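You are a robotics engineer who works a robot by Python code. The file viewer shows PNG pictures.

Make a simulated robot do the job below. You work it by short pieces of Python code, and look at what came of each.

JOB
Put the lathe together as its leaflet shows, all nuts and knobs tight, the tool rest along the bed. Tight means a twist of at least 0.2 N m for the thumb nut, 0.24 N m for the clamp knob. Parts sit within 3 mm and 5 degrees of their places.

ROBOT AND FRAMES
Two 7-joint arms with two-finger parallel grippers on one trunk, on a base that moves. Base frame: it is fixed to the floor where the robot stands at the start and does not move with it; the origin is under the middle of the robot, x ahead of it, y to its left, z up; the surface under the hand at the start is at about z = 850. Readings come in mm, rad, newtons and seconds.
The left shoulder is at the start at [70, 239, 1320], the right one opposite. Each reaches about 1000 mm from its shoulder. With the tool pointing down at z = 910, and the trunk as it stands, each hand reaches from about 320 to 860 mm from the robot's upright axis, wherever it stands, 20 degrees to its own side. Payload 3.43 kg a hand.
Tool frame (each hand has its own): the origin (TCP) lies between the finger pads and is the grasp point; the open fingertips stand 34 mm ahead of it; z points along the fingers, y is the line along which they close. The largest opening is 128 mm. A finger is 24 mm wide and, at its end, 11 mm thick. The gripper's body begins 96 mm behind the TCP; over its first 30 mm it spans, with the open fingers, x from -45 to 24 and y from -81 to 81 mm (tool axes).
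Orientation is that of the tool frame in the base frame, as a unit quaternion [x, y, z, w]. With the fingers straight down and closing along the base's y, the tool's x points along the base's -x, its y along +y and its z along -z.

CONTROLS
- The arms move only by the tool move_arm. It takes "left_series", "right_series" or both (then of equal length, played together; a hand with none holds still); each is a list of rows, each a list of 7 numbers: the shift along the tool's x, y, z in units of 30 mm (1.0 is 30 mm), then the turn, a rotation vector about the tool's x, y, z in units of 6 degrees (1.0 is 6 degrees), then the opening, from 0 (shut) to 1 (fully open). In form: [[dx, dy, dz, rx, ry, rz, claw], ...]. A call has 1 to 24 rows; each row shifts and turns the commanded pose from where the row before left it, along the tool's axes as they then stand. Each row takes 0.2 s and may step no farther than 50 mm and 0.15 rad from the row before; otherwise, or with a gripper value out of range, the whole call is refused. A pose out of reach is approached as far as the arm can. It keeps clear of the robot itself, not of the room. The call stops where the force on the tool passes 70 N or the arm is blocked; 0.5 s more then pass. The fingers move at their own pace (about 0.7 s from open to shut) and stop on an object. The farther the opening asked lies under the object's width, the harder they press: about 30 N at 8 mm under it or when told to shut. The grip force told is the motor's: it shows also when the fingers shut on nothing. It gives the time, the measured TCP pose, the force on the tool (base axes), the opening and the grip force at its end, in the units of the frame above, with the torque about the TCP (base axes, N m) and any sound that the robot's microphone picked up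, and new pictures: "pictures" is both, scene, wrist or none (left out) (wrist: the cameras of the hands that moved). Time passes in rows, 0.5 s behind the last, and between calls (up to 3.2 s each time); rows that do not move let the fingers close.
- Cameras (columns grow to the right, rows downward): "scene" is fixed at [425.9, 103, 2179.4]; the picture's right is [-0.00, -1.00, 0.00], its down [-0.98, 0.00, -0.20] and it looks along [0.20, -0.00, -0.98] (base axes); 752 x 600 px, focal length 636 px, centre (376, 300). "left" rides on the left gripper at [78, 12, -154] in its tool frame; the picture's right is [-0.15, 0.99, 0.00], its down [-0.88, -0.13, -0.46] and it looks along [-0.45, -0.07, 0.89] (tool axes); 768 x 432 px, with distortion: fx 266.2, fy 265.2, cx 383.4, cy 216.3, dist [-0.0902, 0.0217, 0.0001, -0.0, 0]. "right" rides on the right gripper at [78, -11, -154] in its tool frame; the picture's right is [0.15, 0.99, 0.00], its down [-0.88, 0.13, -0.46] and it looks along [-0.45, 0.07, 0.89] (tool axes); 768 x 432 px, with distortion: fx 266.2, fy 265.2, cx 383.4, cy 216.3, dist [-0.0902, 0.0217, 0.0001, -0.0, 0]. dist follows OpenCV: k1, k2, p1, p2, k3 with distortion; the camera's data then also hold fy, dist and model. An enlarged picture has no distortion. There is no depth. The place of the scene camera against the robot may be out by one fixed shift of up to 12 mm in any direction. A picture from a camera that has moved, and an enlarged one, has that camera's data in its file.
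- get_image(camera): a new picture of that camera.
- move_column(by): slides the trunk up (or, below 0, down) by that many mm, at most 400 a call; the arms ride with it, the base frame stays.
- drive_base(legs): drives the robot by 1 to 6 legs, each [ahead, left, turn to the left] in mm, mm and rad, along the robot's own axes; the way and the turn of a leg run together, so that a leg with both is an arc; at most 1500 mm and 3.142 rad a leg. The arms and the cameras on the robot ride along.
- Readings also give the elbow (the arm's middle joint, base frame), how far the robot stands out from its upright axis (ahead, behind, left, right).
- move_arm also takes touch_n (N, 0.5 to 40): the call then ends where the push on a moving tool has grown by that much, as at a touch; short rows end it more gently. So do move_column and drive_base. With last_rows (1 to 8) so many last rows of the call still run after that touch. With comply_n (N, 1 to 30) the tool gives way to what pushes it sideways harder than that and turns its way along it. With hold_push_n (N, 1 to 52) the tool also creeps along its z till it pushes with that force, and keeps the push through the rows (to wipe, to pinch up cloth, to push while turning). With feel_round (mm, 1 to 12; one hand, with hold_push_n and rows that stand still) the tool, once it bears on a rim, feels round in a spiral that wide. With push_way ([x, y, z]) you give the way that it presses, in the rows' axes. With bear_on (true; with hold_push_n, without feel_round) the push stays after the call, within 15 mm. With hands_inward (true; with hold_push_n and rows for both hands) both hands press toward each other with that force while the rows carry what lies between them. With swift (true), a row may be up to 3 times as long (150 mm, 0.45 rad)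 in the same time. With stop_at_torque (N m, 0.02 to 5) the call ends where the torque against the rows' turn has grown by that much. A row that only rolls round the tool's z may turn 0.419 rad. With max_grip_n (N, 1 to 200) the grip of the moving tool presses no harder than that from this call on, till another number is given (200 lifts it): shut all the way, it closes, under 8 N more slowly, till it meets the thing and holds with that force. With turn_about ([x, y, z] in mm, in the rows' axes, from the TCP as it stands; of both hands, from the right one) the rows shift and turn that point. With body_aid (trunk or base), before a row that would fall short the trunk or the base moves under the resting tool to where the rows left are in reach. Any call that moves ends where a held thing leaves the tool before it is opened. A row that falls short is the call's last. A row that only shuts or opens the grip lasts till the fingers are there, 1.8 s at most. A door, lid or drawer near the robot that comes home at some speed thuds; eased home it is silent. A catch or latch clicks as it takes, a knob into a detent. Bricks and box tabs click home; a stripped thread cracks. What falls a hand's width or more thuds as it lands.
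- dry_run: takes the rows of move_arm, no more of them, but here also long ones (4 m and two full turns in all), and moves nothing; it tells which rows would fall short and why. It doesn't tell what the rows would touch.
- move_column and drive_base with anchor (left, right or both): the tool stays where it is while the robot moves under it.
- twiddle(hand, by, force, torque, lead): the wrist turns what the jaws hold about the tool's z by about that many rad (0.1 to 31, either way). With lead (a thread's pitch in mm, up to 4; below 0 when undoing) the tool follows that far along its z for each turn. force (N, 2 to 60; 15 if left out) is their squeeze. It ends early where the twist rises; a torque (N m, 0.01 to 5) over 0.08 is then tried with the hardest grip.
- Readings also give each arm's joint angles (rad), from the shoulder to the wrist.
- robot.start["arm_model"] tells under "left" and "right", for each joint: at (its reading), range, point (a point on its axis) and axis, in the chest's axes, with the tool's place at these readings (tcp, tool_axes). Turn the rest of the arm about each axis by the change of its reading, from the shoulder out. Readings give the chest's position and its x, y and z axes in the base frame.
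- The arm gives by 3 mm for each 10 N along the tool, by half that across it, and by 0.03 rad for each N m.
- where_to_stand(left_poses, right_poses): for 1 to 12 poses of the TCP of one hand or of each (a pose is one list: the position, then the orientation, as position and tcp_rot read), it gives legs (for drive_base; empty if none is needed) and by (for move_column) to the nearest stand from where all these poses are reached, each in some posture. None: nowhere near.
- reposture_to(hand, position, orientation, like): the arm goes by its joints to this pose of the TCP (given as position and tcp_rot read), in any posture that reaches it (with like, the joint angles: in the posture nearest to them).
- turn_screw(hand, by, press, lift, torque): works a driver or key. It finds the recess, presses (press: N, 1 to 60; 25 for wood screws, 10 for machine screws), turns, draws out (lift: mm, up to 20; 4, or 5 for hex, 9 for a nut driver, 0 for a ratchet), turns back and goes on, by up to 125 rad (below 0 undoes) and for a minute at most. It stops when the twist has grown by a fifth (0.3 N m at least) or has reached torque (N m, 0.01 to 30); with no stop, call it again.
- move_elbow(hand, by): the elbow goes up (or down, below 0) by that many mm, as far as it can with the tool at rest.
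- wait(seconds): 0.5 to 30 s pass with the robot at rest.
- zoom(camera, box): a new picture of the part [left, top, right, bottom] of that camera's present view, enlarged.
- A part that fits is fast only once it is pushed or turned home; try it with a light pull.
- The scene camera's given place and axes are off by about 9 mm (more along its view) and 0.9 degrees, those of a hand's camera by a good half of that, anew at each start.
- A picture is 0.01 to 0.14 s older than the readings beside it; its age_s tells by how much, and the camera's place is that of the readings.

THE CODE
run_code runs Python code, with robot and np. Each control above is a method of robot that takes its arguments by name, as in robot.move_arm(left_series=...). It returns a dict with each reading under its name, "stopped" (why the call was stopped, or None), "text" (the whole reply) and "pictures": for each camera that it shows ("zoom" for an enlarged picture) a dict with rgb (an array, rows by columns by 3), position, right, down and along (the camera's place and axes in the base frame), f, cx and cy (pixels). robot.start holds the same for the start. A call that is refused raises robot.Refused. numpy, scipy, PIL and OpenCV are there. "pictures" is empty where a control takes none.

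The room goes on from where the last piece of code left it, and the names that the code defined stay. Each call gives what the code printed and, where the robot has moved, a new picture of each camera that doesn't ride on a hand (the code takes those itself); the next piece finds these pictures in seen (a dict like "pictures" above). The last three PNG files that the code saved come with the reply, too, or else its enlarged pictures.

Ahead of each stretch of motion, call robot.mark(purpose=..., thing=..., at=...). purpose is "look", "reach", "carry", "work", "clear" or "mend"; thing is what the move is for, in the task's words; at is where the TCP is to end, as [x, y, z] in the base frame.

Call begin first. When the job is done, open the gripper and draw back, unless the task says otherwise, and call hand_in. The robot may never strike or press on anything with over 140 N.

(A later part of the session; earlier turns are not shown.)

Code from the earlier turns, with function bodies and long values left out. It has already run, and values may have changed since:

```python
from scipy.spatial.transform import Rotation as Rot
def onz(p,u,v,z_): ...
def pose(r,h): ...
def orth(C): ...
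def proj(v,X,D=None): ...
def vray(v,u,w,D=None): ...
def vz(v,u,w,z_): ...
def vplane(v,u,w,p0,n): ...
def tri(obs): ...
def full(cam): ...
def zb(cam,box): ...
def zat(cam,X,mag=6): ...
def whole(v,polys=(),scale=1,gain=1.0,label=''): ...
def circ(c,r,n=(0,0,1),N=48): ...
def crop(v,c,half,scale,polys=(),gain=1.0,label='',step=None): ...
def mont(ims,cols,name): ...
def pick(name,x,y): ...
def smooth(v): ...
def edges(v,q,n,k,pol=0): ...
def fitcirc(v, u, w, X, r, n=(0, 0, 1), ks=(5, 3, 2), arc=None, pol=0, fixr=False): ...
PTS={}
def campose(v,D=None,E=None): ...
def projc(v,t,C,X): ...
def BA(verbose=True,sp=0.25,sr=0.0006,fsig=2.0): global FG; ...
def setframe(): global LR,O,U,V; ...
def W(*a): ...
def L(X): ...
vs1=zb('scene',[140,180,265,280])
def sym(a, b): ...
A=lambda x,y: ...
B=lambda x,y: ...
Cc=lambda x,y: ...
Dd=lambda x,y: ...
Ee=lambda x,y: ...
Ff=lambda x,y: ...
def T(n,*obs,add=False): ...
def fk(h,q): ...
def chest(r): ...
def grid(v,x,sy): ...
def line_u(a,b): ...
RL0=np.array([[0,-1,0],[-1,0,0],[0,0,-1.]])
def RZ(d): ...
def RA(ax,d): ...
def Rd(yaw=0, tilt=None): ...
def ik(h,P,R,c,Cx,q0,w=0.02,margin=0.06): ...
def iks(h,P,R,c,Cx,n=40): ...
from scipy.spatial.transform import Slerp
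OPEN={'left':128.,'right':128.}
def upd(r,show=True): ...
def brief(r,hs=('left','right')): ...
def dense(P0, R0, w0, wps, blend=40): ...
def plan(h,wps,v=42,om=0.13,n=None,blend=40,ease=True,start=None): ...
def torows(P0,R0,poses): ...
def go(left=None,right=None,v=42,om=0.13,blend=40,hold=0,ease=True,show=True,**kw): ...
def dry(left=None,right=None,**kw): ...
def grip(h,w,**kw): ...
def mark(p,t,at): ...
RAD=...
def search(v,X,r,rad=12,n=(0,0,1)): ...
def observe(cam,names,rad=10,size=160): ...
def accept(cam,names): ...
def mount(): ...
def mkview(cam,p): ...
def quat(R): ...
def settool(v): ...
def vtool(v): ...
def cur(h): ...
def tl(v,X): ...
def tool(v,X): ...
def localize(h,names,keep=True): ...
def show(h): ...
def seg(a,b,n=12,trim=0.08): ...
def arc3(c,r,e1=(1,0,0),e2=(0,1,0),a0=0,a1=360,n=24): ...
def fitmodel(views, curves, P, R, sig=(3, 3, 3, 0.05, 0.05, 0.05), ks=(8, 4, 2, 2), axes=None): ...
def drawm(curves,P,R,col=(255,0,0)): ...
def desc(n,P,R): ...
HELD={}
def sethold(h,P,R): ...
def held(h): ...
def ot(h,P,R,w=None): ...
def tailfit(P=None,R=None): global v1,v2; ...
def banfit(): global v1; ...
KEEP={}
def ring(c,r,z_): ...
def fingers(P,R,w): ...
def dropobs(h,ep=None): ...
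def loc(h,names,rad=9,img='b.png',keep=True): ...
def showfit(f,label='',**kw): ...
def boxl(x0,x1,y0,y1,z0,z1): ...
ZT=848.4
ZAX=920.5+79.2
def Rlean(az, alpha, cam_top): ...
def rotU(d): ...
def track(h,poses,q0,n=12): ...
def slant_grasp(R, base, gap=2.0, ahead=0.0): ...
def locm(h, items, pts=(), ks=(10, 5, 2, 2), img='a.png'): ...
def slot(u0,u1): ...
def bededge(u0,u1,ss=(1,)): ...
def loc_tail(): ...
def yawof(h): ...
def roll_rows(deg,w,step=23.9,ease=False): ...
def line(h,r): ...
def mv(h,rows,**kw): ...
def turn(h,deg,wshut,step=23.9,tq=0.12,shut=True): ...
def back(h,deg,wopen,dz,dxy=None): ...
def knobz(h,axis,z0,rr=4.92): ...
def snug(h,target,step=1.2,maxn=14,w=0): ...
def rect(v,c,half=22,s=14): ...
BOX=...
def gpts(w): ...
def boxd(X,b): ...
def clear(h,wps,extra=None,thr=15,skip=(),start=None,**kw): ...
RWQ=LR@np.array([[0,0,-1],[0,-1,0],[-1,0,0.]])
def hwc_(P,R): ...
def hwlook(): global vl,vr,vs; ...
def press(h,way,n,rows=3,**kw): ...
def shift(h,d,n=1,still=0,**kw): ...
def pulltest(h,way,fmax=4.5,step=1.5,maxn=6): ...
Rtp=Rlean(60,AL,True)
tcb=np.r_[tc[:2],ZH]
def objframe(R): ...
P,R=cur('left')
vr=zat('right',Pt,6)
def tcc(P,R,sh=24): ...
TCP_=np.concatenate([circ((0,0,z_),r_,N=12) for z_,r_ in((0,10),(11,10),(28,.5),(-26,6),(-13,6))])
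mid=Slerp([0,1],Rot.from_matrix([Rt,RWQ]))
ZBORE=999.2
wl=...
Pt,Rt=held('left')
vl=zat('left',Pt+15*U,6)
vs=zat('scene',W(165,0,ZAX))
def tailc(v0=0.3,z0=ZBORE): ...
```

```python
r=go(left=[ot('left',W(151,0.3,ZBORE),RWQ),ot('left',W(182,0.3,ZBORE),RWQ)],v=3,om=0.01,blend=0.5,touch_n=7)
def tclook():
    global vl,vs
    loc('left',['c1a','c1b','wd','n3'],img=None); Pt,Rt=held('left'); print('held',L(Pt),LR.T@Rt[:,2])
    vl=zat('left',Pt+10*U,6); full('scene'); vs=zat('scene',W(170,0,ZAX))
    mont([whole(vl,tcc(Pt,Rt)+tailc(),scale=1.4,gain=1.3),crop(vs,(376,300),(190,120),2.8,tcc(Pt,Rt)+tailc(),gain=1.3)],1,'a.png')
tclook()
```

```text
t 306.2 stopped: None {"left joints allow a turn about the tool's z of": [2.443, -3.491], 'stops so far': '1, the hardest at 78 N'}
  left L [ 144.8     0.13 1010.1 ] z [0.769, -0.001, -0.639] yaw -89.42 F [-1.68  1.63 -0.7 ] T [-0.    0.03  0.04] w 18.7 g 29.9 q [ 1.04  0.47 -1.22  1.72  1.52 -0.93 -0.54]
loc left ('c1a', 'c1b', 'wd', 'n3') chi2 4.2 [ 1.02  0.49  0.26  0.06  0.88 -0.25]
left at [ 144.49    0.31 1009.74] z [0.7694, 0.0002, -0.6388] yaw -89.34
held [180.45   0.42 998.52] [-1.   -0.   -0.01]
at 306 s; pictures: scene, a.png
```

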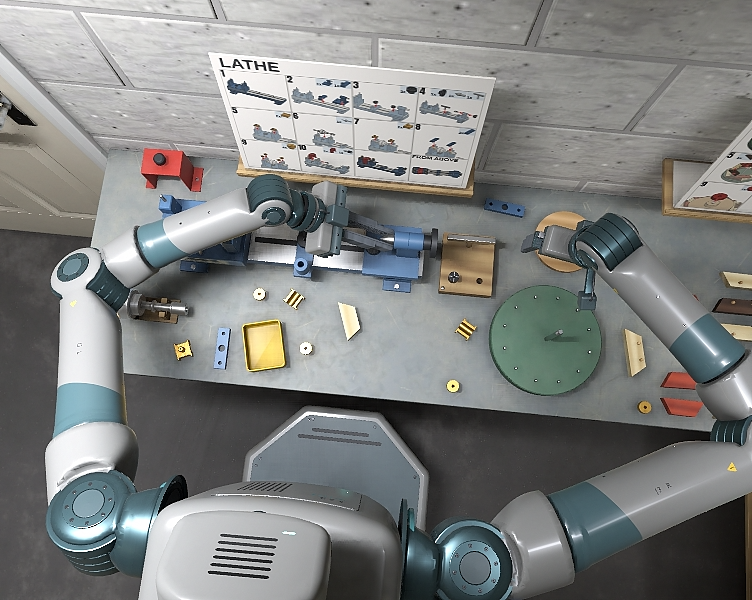

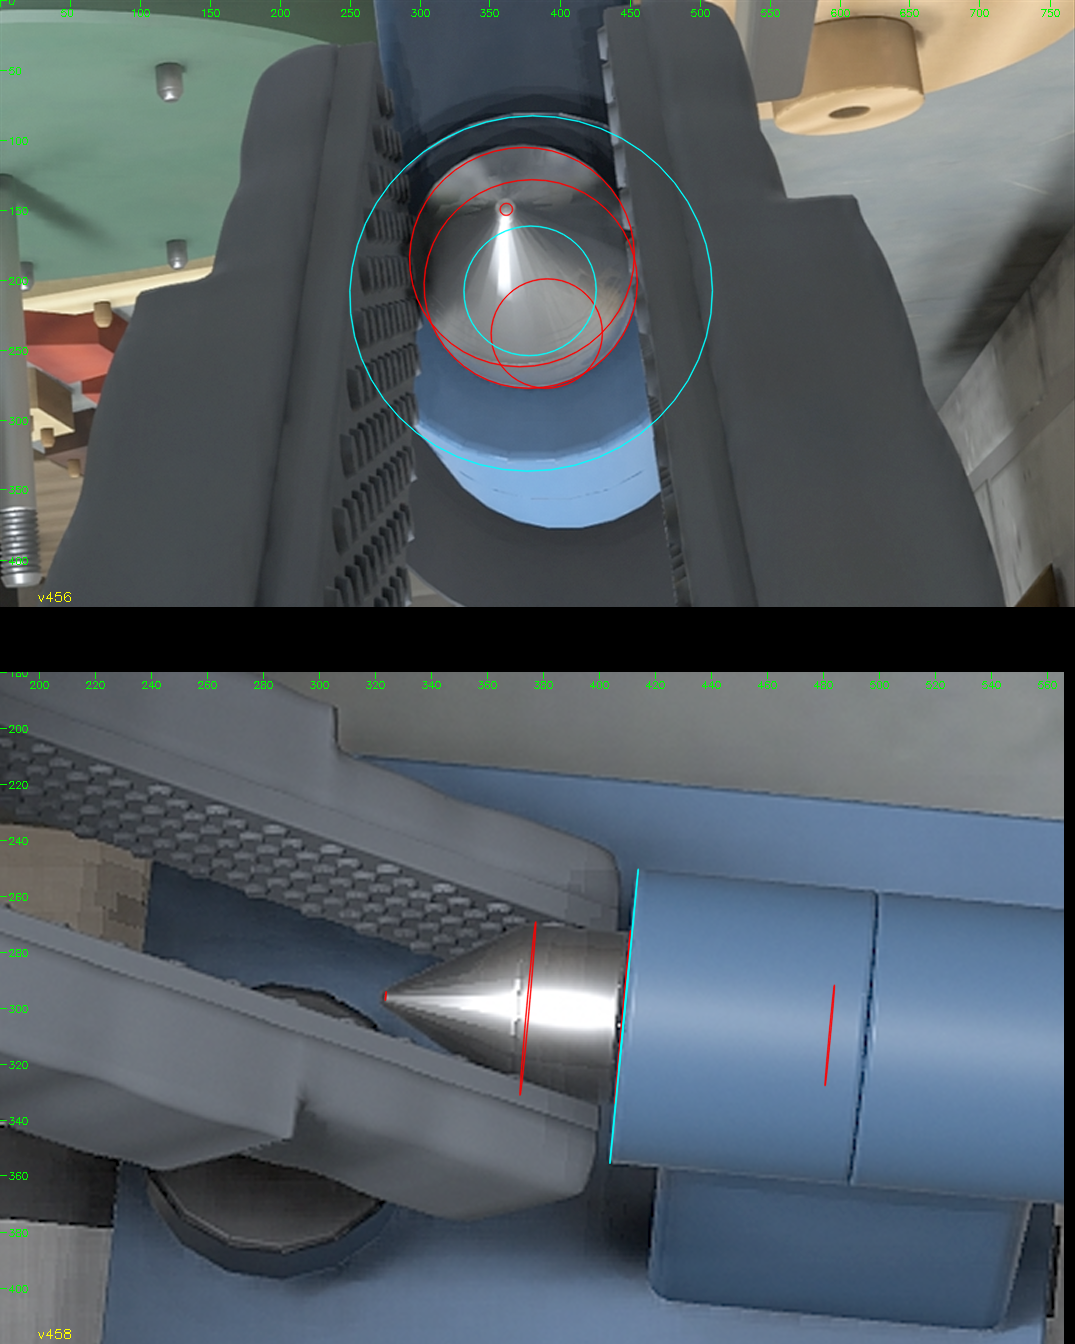

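```python
mark('work','tail centre',cur('left')[0])
r=press('left',U,18,rows=5)
pulltest('left',-U,maxn=5)
tclook()
```

```text
t 307.4 yaw -89.3 L [ 144.88    0.34 1010.3 ] F [-17.49  -2.94   1.4 ] Tz -0.09 w 18.7 g 30  
    {} [0.86, 11.78, 0.76]
   t 308.1 yaw -89.3 L [ 144.98    0.35 1010.3 ] F [-10.69   0.29   0.5 ] Tz -0.03 w 18.7 g 29  
     pull -10.7 N moved -0.1
   t 308.8 yaw -89.4 L [ 144.79    0.23 1010.1 ] F [-4.52  1.84  1.3 ] Tz 0.03 w 18.7 g 30  
     pull -4.5 N moved 0.1
   t 309.2 yaw -89.4 L [ 144.79    0.23 1010.  ] F [-1.13  3.1   0.7 ] Tz 0.11 w 18.7 g 30  
     pull -1.1 N moved 0.1
   t 309.8 yaw -89.2 L [ 144.31    0.08 1010.3 ] F [1.23 3.65 0.6 ] Tz 0.13 w 18.7 g 30  
     pull 1.2 N moved 0.6
   t 310.6 yaw -89.3 L [ 144.09    0.25 1011.2 ] F [0.88 3.11 0.  ] Tz 0.14 w 18.7 g 30  
     pull 0.9 N moved 0.8
loc left ('c1a', 'c1b', 'wd', 'n3') chi2 14.1 [ 1.63  1.   -0.35 -0.04  1.53 -0.6 ]
left at [ 141.66   -0.23 1010.41] z [0.7684, 0.003, -0.6399] yaw -89.30
held [177.6   -0.01 999.14] [-1.   -0.01 -0.  ]
at 311 s; pictures: scene, a.png
```

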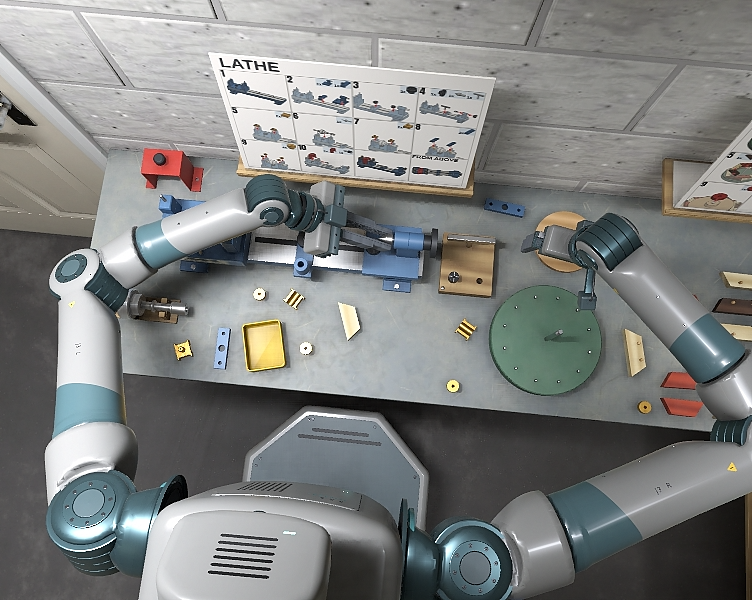

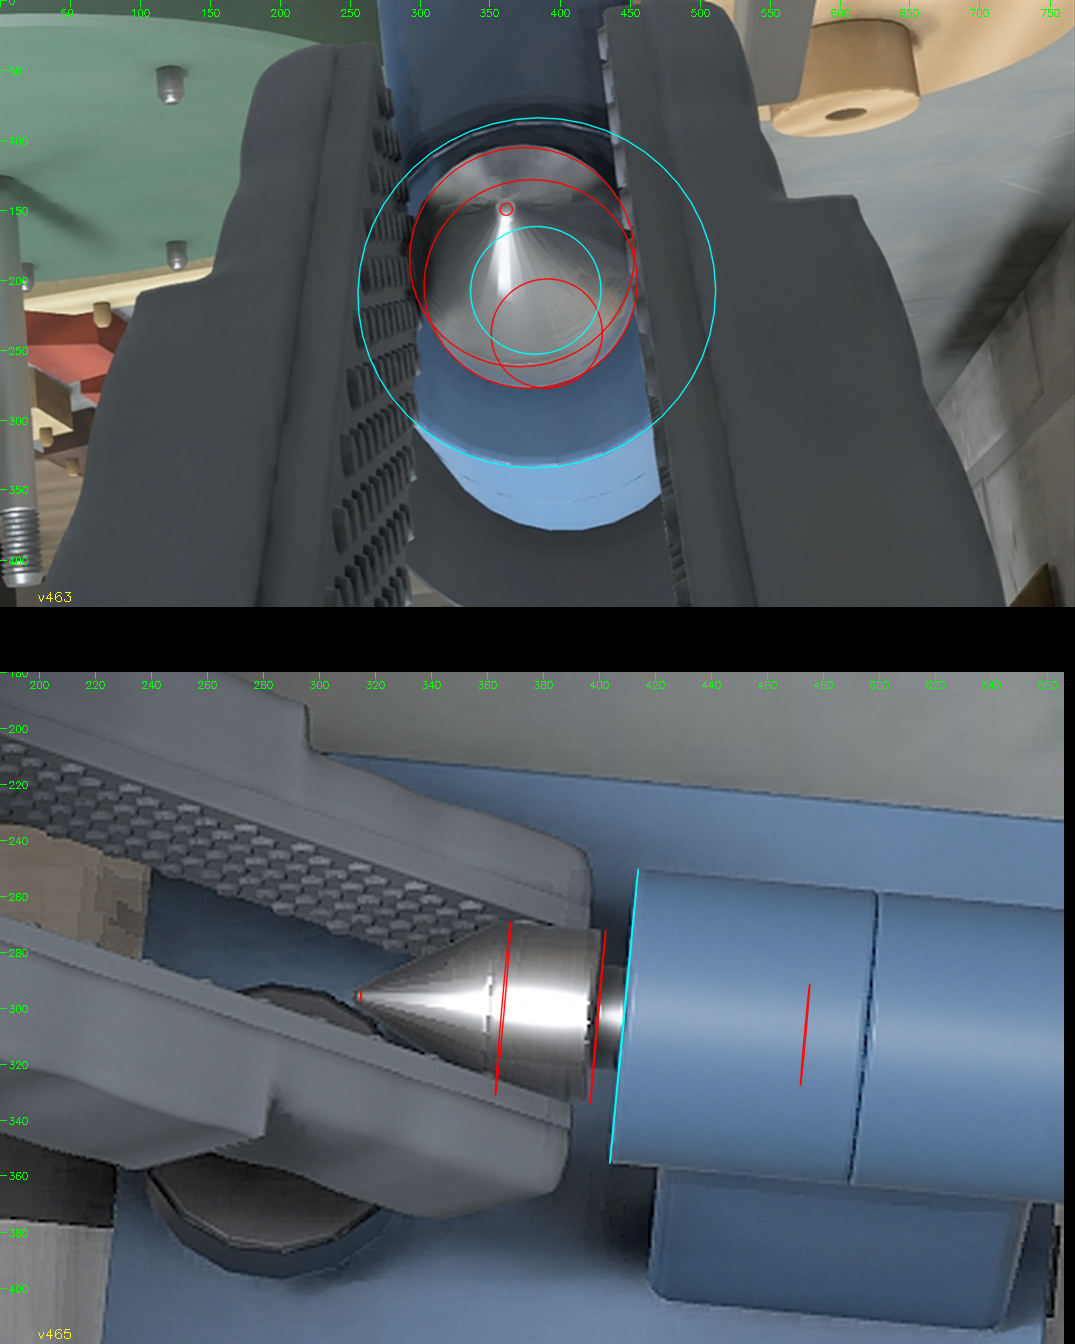

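```python
mark('carry','tail centre',cur('left')[0]+3*U)
r=shift('left',7*U,n=4,touch_n=7)
full('scene'); vs=zat('scene',W(170,0,ZAX)); s1=zat('scene',W(-15,-112,860)); s2=zat('scene',W(360,-135,860))
mont([crop(vs,(376,300),(150,80),3,tailc(),gain=1.3)],1,'c.png')
mont([crop(s1,(376,300),(85,85),6.5,gain=1.0),crop(s2,(376,300),(85,85),6.5,gain=1.2)],1,'a.png')
mont([crop(KEEP['ls1'],(384,216),(190,190),2.9),crop(KEEP['ls1b'],(384,216),(200,200),2.75,gain=1.3)],1,'b.png')
```

```text
t 312.1 yaw -89.2 L [ 145.86   -0.36 1010.7 ] F [-4.57  0.43  0.3 ] Tz 0.06 w 18.7 g 30
at 312 s; pictures: scene, c.png
```

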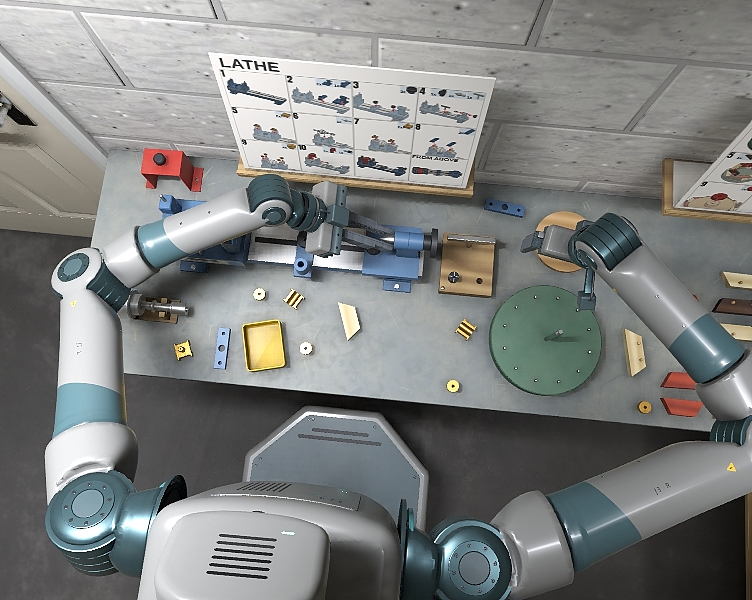

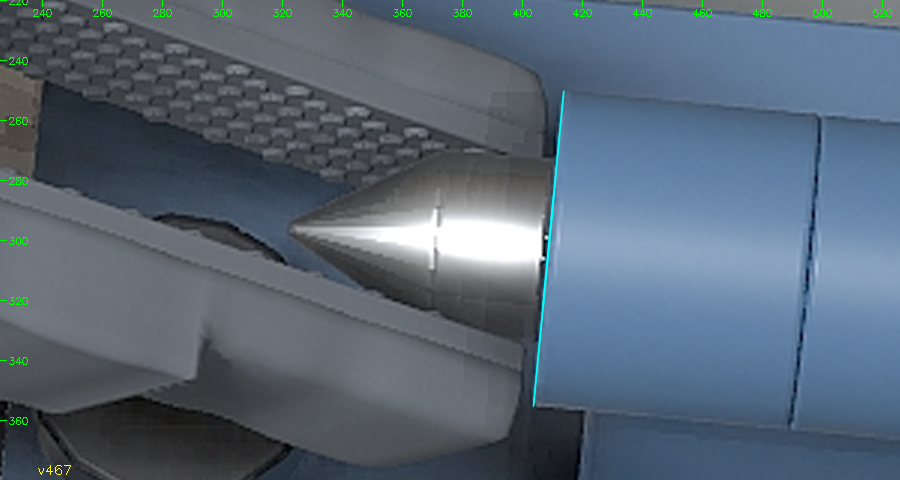

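```python
mont([crop(s1,(376,300),(85,85),6.5,gain=1.0),crop(s2,(376,300),(85,85),6.5,gain=1.2)],2,'a.png')
mont([crop(KEEP['ls1'],(384,216),(190,190),2.9),crop(KEEP['ls1b'],(384,216),(200,200),2.75,gain=1.3)],2,'b.png')
```

```text
at 312 s; pictures: none, as the robot has not moved
```

View /workdir/runs/start0/a.png

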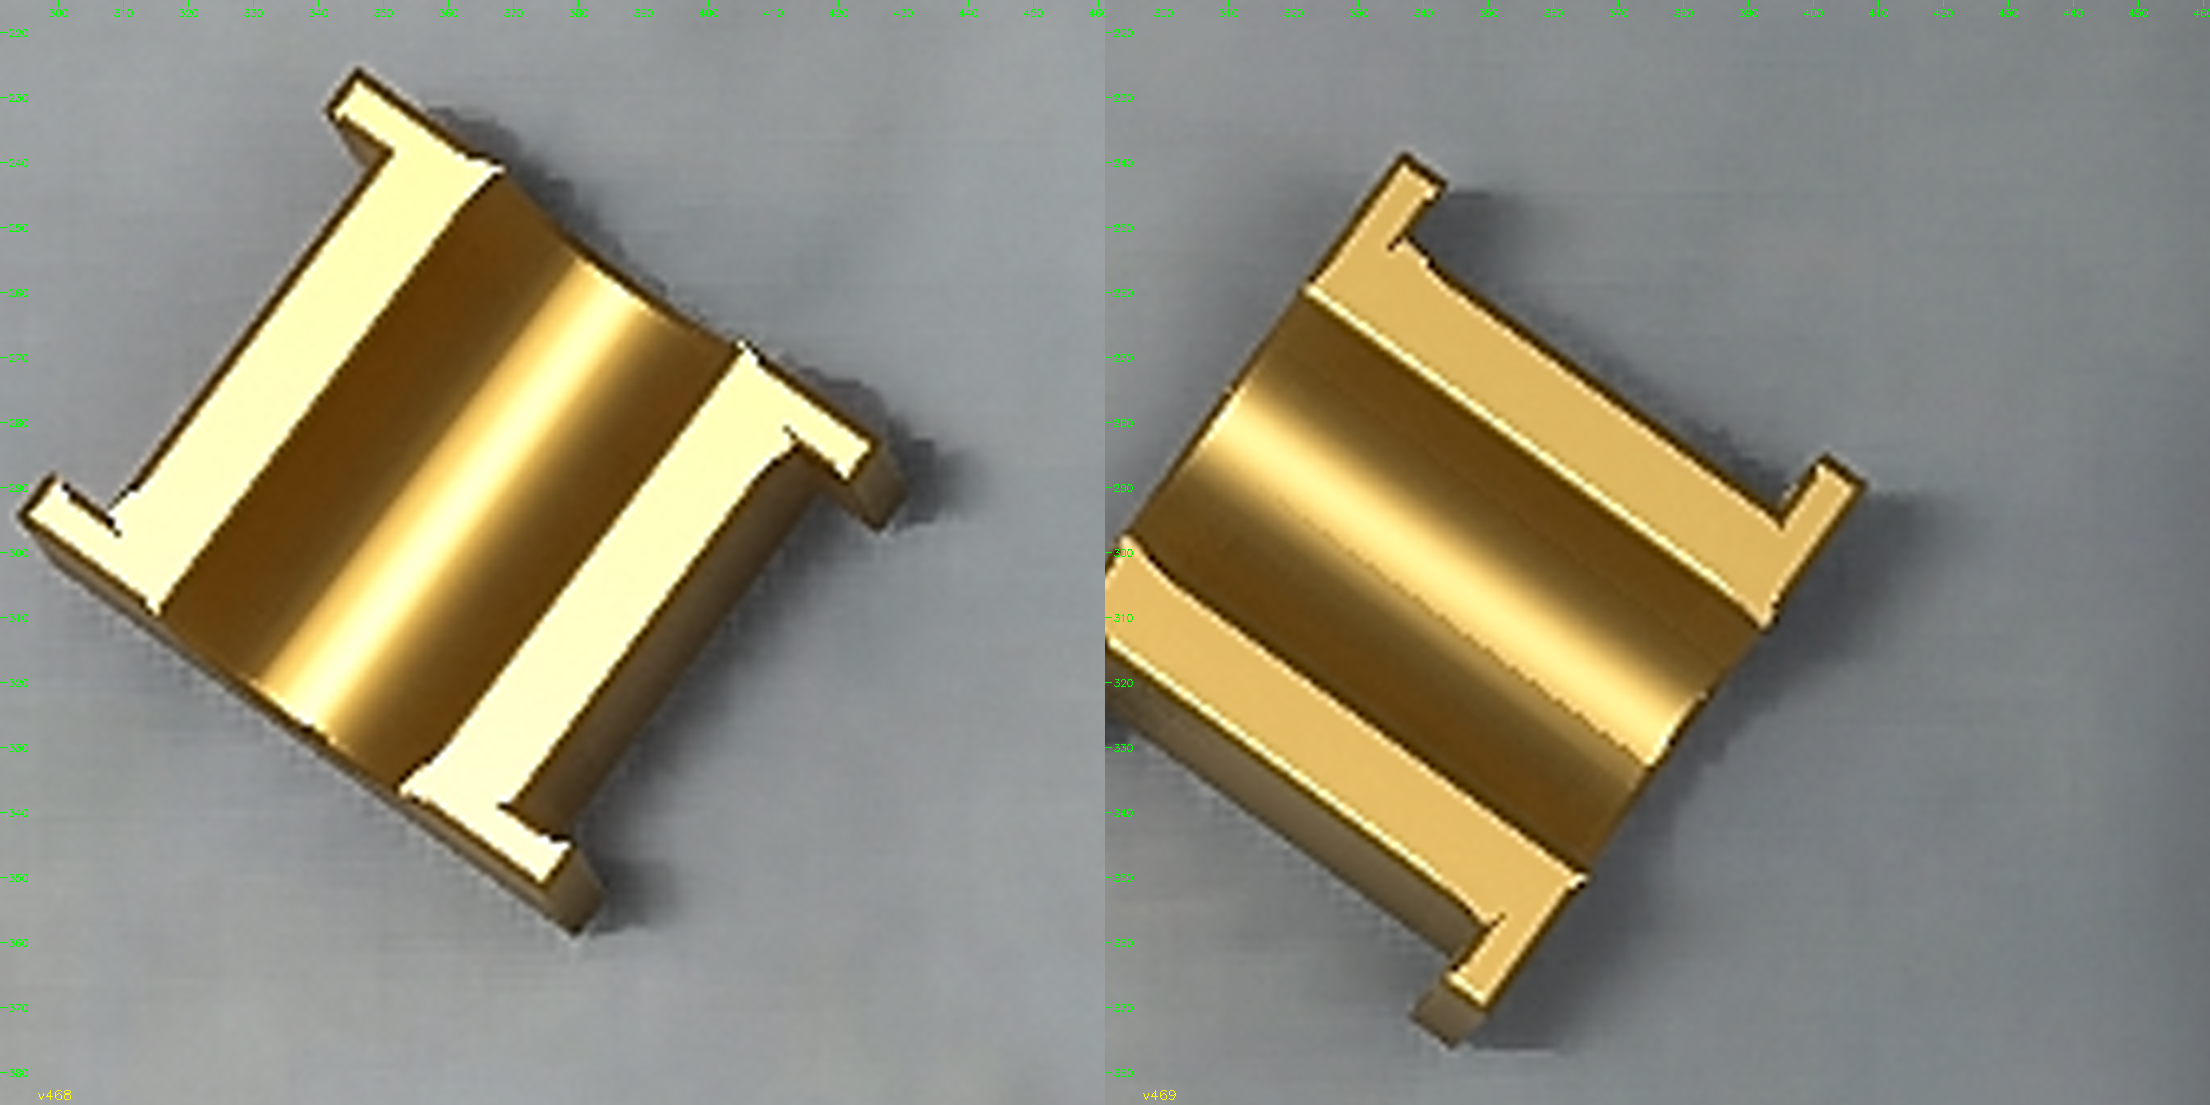

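View /workdir/runs/start0/b.png

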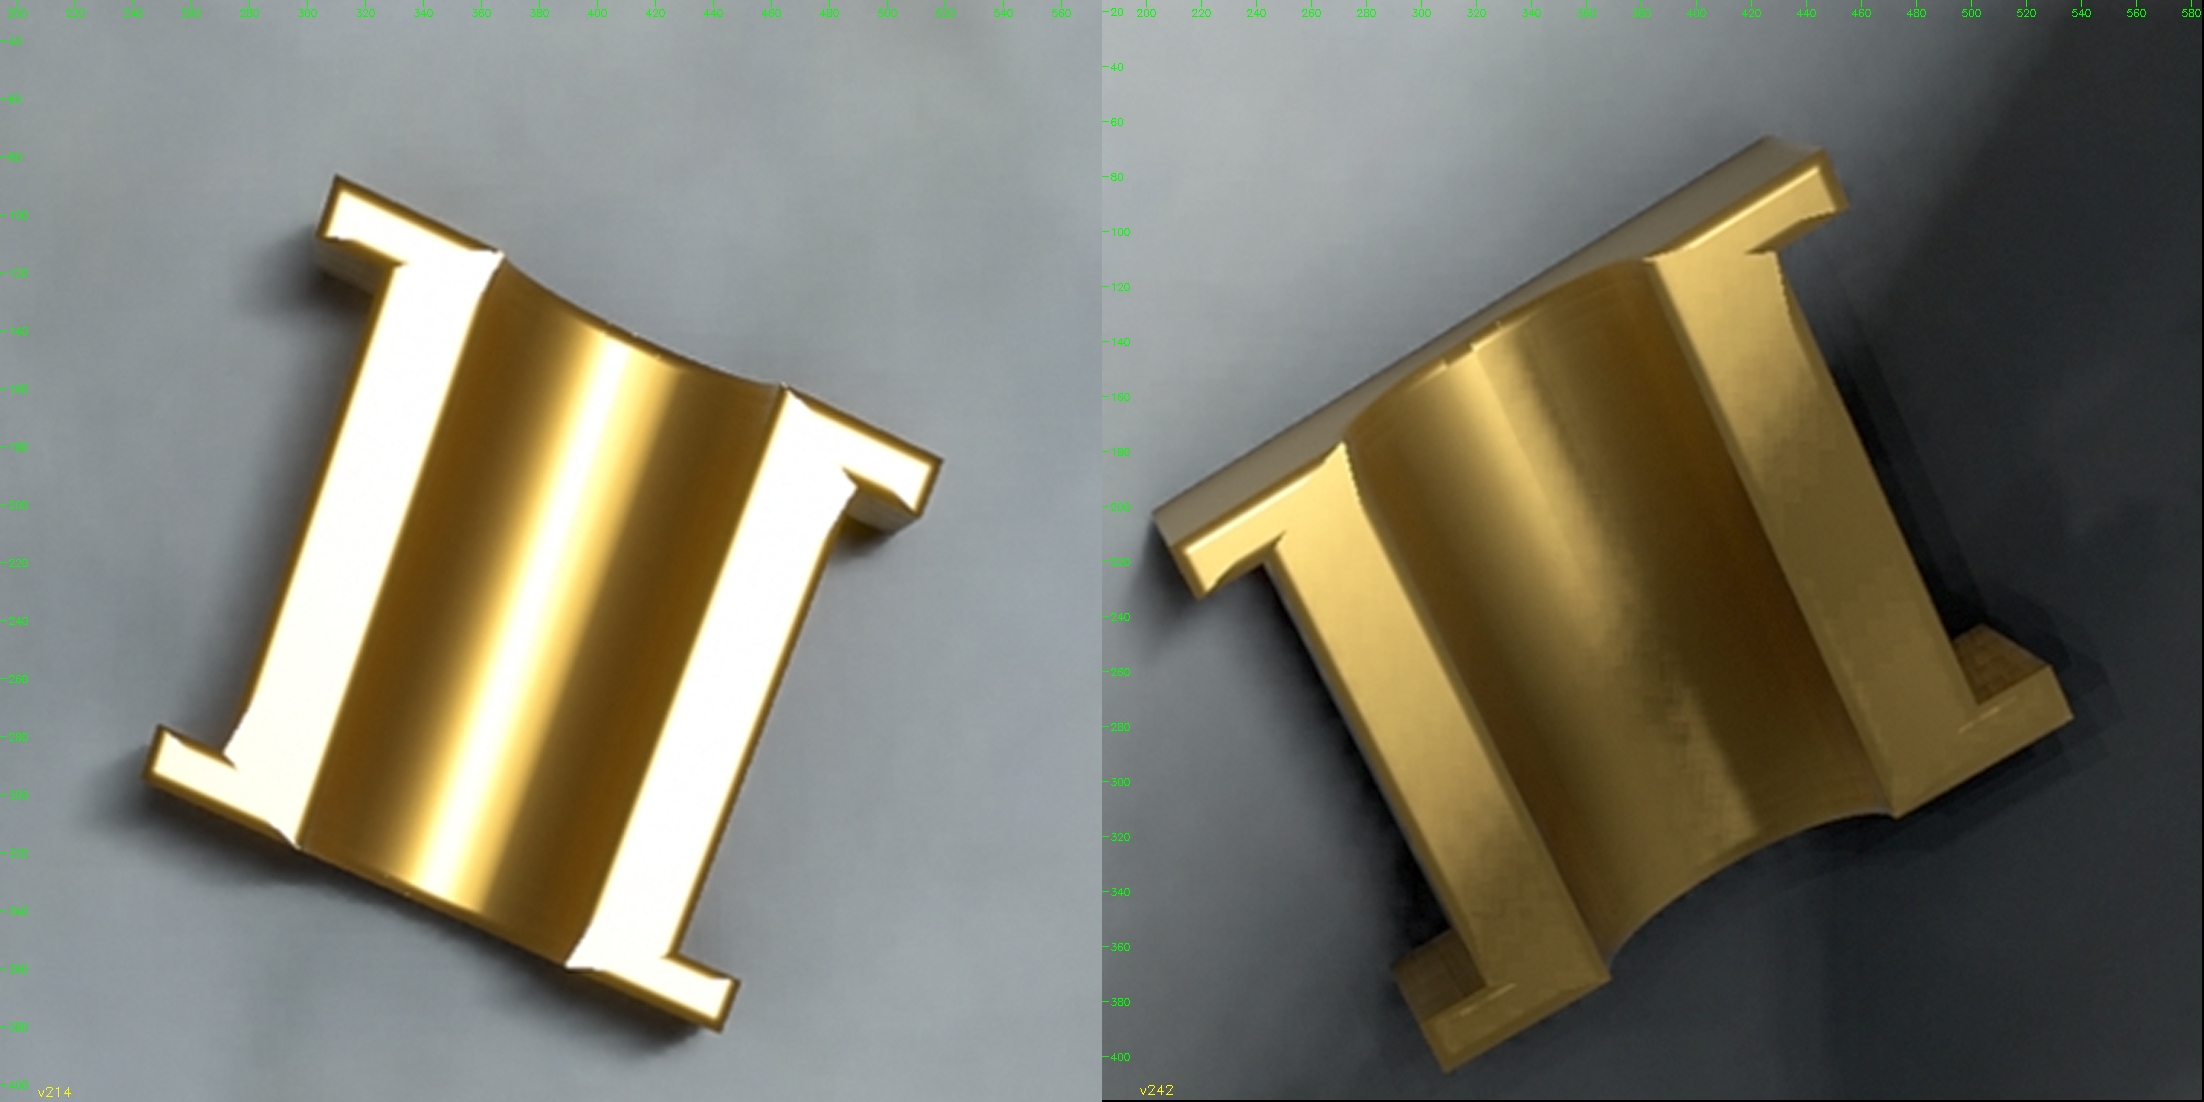

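```python
c1=T('c1',A(358,68),B(722,1031),B(2073,716)); c2=T('c2',A(19,514),B(943,460),B(1824,150)); c3=T('c3',A(545,884),B(337,175),B(1172,546)); c4=T('c4',A(878,443),B(141,775),B(1447,1072))
T('foot',A(577,936),B(1153,513))
cen=(c1+c2+c3+c4)/4; ax=((c1-c2)+(c4-c3))/2; wd_=((c4-c1)+(c3-c2))/2; print(L(cen),np.linalg.norm(ax),np.linalg.norm(wd_),np.degrees(np.arctan2(ax@V,ax@U)))
ex=ax/np.linalg.norm(ax); ex[2]=0; Rs1=np.stack([ex,np.cross([0,0,1],ex),[0,0,1]],1); Ps1=cen
for q in [(318,236),(378,305),(245,700),(160,724),(740,981),(688,905),(835,530),(920,516),(470,312),(320,785),(760,450),(605,893)]: print(q,(vz(*B(*q),cen[2])-cen)@Rs1)
zt_=cen[2]; d=[vz(*A(*q),zt_) for q in [(1405,153),(1867,483),(1484,1010)]]; Ps2=(d[0]+d[2])/2; ax=d[1]-d[0]; print(L(Ps2),np.linalg.norm(ax),np.degrees(np.arctan2(ax@V,ax@U)))
ex=ax/np.linalg.norm(ax); Rs2=np.stack([ex,np.cross([0,0,1],ex),[0,0,1]],1)
def pil(u0,hw=12,sl=14.5,zt=1012,zf=984.5):
    out=[]
    for s in(-1,1): out.append(W([[u0-hw,s*sl,zt],[u0+hw,s*sl,zt],[u0+hw,s*43,zt],[u0-hw,s*43,zt],[u0-hw,s*sl,zt]]))
    out.append(W([[u0-hw,-sl,zf],[u0+hw,-sl,zf],[u0+hw,sl,zf],[u0-hw,sl,zf],[u0-hw,-sl,zf]])); return out
mont([whole(KEEP['hs_l'],pil(-140),scale=1.5,gain=1.3)],1,'a.png')
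mont([whole(vs1,pil(-140)+pil(-270),scale=1.7,gain=1.2)],1,'b.png')
```

```text
c1 [-28.64 -86.64 862.44] [0.09, 0.06, 0.11]
c2 [ -43.87 -113.15  862.31] [0.07, 0.03, 0.06]
c3 [ -12.81 -130.95  862.87] [0.25, 0.04, 0.23]
c4 [   2.4  -104.66  863.13] [0.09, 0.1, 0.07]
foot [ -12.77 -130.99  848.47] [0.02, 0.02]
[ -20.73 -108.85  862.69] 30.477235862406964 35.84756391118466 60.042365686723414
(318, 236) [-12.3  -17.91   0.  ]
(378, 305) [-10.57 -13.75   0.  ]
(245, 700) [  9.62 -13.86   0.  ]
(160, 724) [ 12.48 -17.9    0.  ]
(740, 981) [12.48 17.8   0.  ]
(688, 905) [ 9.97 13.45  0.  ]
(835, 530) [-10.03  13.66   0.  ]
(920, 516) [-12.36  17.77   0.  ]
(470, 312) [-12.09  -8.98   0.  ]
(320, 785) [12.02 -8.41  0.  ]
(760, 450) [-11.98   8.26   0.  ]
(605, 893) [11.15  8.77  0.  ]
[ 348.29 -138.13  862.69] 30.395744597663086 -30.835657581564252
at 312 s; pictures: a.png, b.png
```

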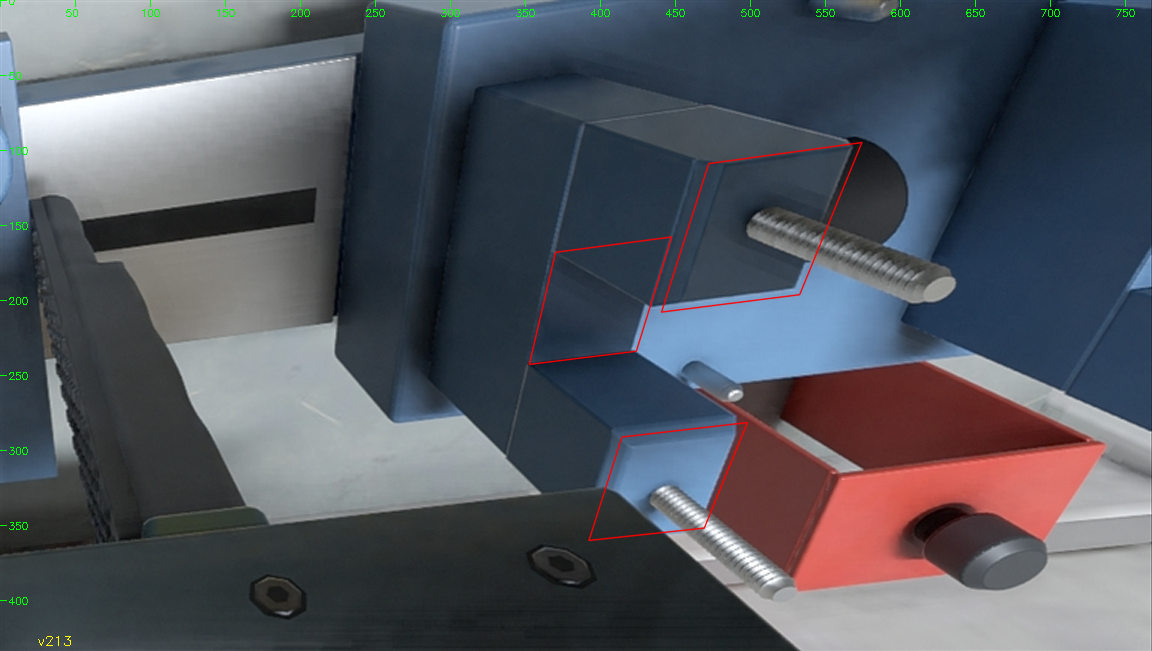

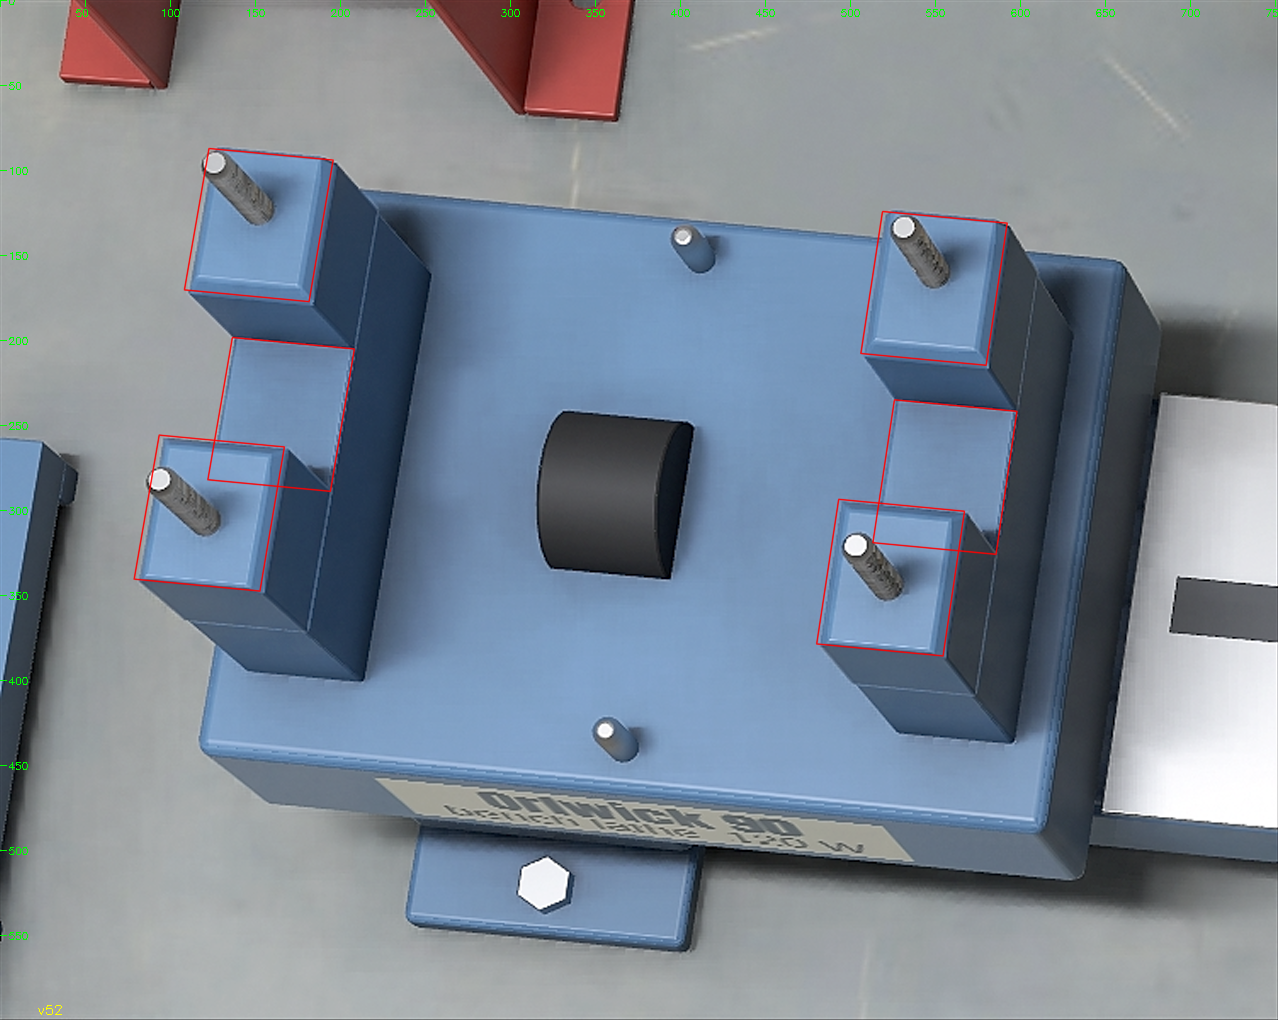

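```python
BOX['tcin']=(152,181,-10,10,989,1010)
def lean_for(Robj,deg):
    # tool down, closing along the object's x, camera on the object's -y side; top of the tool leans toward the camera side by deg
    return Robj@RA((1,0,0),deg)@RL0
Rs1g=lean_for(Rs1,15); print((LR.T@Rs1g).round(2))
Ps1g=Ps1+[0,0,-14.3+5.2]-34*Rs1g[:,2]+Rs1@[0,0.5,0]; Hs=Ps1g-50*Rs1g[:,2]
P,R=cur('left'); mid=Slerp([0,1],Rot.from_matrix([R,Rs1g]))
wl=[(P-35*U+[0,0,22],R,34),(W(40,-120,1050),mid(0.55).as_matrix(),38),(Hs-70*Rs1g[:,2],Rs1g,38),(Hs,Rs1g,38)]
OPEN['left']=34; clear('left',wl+[(Ps1g,Rs1g,38)],blend=30); OPEN['left']=0
rl=dry(left=wl+[(Ps1g,Rs1g,38)])
```

```text
[[ 0.84 -0.5  -0.22]
 [-0.48 -0.87  0.13]
 [-0.26  0.   -0.97]]
clearance [(('finger', 'table'), (2.1, [-14.0, -113.0, 886.0])), (('finger', 'barrel'), (3.6, [142.0, -0.0, 1013.0])), (('finger', 'tcin'), (6.6, [122.0, -1.0, 1025.0])), (('finger', 'banjo'), (6.6, [-13.0, -113.0, 889.0])), (('finger', 'post'), (10.4, [-13.0, -113.0, 889.0]))]
every row is in reach
at 312 s; pictures: scene
```

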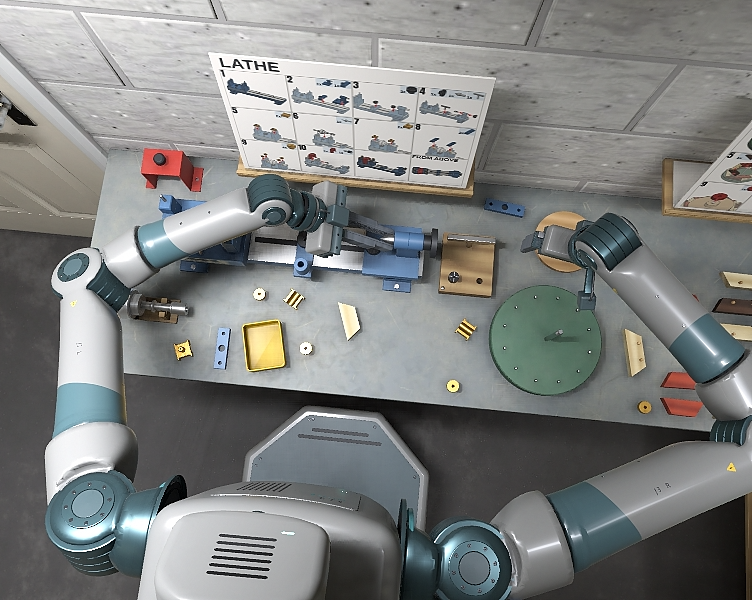

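```python
mark('clear','tail centre',P-60*R[:,2]); r=grip('left',34)
wl[0]=(P-65*R[:,2],R,34)
mark('reach','lower bearing shell',Ps1g); r=go(left=wl,v=40,om=0.145,blend=25)
loc('left',['n1','n2','kn1','sRF','c2a','c2b'])
SHM=[seg((sx*15.25,sy*9.5,0),(sx*15.25,sy*17.5,0),6) for sx in(-1,1) for sy in(-1,1)]+[seg((-10,sy*8.45,0),(10,sy*8.45,0),8) for sy in(-1,1)]+[seg((-9,sy*13.9,0),(9,sy*13.9,0),8) for sy in(-1,1)]
v=zat('left',Ps1,6); Pq,Rq=fitmodel([v],SHM,Ps1,Rs1,sig=(1,1,.2,.002,.002,.02),ks=(4,2,2)); desc('ls1',Pq,Rq)
full('scene'); vs=zat('scene',W(205,0,ZAX))
mont([whole(v,drawm(SHM,Pq,Rq),scale=1.3,gain=1.2),crop(vs,(376,300),(250,100),2,tailc(),gain=1.3)],1,'a.png')
```

```text
t 313.9 stopped: None {"left joints allow a turn about the tool's z of": [2.443, -3.491], 'stops so far': '1, the hardest at 78 N'}
  left L [ 145.85   -0.27 1010.6 ] z [0.768, -0.001, -0.641] yaw -89.41 F [0.2  0.93 0.1 ] T [-0.01 -0.01  0.01] w 33.6 g 0.1 q [ 1.04  0.46 -1.22  1.71  1.53 -0.93 -0.55]
t 319.0 stopped: None {"left joints allow a turn about the tool's z of": [5.934, -0.349], 'stops so far': '1, the hardest at 78 N'}
  left L [  -1.26 -119.14  933.8 ] z [-0.223, 0.132, -0.966] yaw 60.12 F [-0.19 -0.12  0.3 ] T [0.03 0.02 0.01] w 37.6 g 0.0 q [ 1.31  0.35 -1.75  2.08  1.14 -1.71  2.81]
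loc left ('n2', 'c2a', 'c2b') chi2 7.8 [ 0.31  1.09  0.05 -0.93 -1.11  0.41]
left at [   0.3  -120.61  934.54] z [-0.2243, 0.1303, -0.9658] yaw 60.10
  fit dx [ 0.32  0.22 -0.12] drot(deg) [-0.1   0.01  0.22] med err 0.36
ls1 [ -20.76 -108.46  862.57] rot(deg, lathe axes) [-0.1  -0.04 60.26]
at 319 s; pictures: scene, b.png, a.png
```

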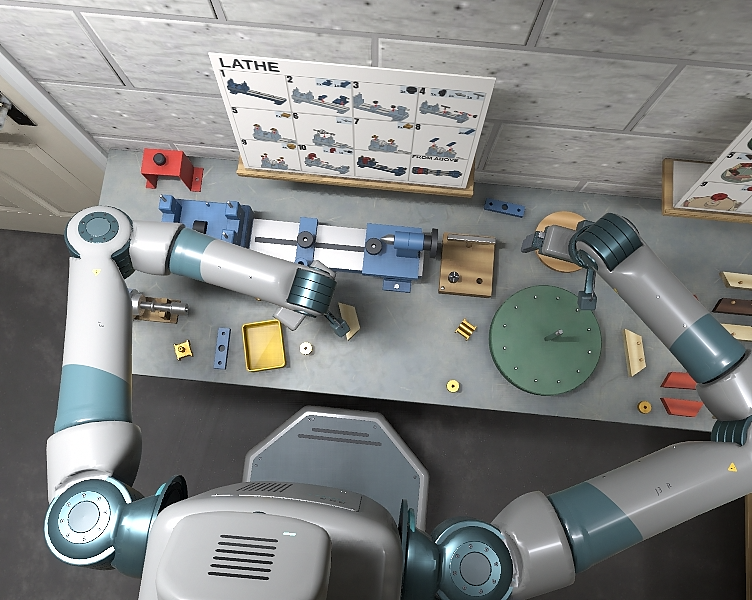

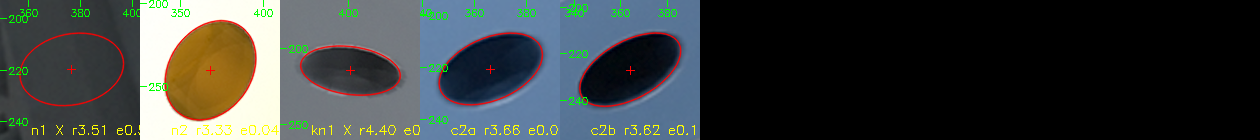

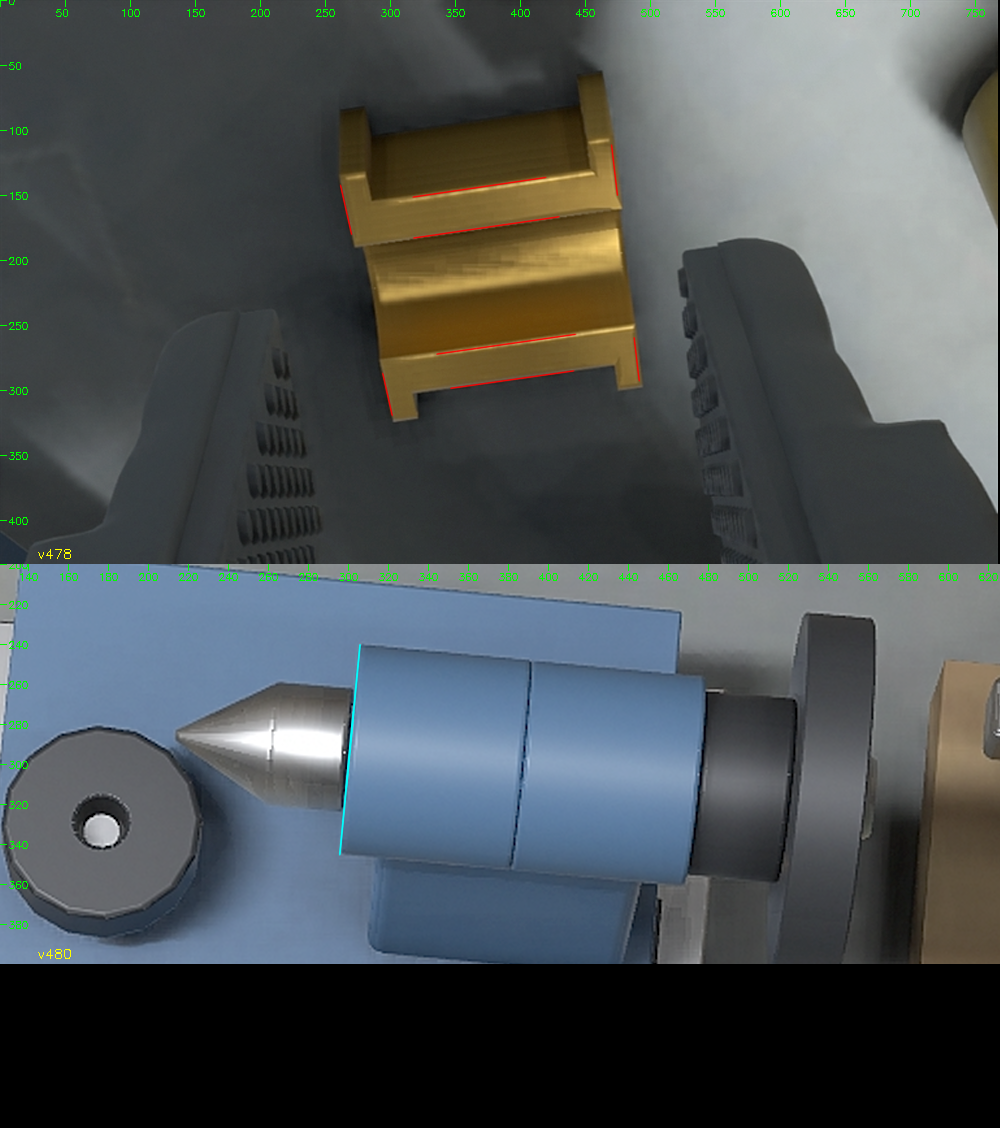

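```python
Rs1g=lean_for(Rs1,15); Ps1g=np.r_[Pq[:2],ZT+5.4]-34*Rs1g[:,2]+Rs1@[0,0.5,0]
r=go(left=[(Ps1g-28*Rs1g[:,2],Rs1g,38),(Ps1g,Rs1g,38)],v=12,blend=3,touch_n=5)
if not r['stopped']:
    r=grip('left',0)
    loc('left',['n2','c2a','c2b'])
    v=zat('left',Ps1,6); Pq,Rq=fitmodel([v],SHM[4:]+[seg((sx*15.25,sy*14,0),(sx*15.25,sy*17.5,0),5) for sx in(-1,1) for sy in(-1,1)],Ps1,Rs1,sig=(2,2,.2,.002,.002,.02),ks=(8,4,2,2)); desc('ls1',Pq,Rq); sethold('left',Pq,Rq); print(HELD['left'])
    mont([whole(v,drawm(SHM,Pq,Rq),scale=1.3,gain=1.2)],1,'a.png')
```

```text
t 321.7 stopped: None {"left joints allow a turn about the tool's z of": [5.934, -0.524], 'stops so far': '1, the hardest at 78 N'}
  left L [ -13.21 -112.55  887.  ] z [-0.224, 0.134, -0.965] yaw 60.02 F [ 0.11 -0.09  0.2 ] T [-0.02  0.05  0.02] w 37.6 g 0.0 q [ 1.24  0.38 -1.79  2.01  1.04 -1.65  2.75]
t 322.2 stopped: None {"left joints allow a turn about the tool's z of": [5.934, -0.524], 'stops so far': '1, the hardest at 78 N'}
  left L [ -13.51 -112.58  886.9 ] z [-0.226, 0.133, -0.965] yaw 60.01 F [-0.09 -0.11  0.  ] T [-0.02  0.02  0.01] w 30.5 g 30.0 q [ 1.26  0.38 -1.8   2.01  1.05 -1.64  2.76]
loc left ('n2', 'c2a', 'c2b') chi2 0.9 [-0.23 -0.24  0.72  0.16 -0.17 -0.3 ]
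left at [ -13.14 -111.99  886.36] z [-0.2256, 0.1321, -0.9652] yaw 60.00
  fit dx [1.17 0.14 0.32] drot(deg) [-0.04 -0.   -0.18] med err 0.43
ls1 [ -20.26 -107.77  863.01] rot(deg, lathe axes) [-0.04 -0.02 59.86]
(array([-1.89, -0.06, 24.71]), array([[ 0.  , -0.97, -0.26],
       [-1.  , -0.  , -0.  ],
       [ 0.  ,  0.26, -0.97]]))
at 322 s; pictures: scene, b.png, a.png
```

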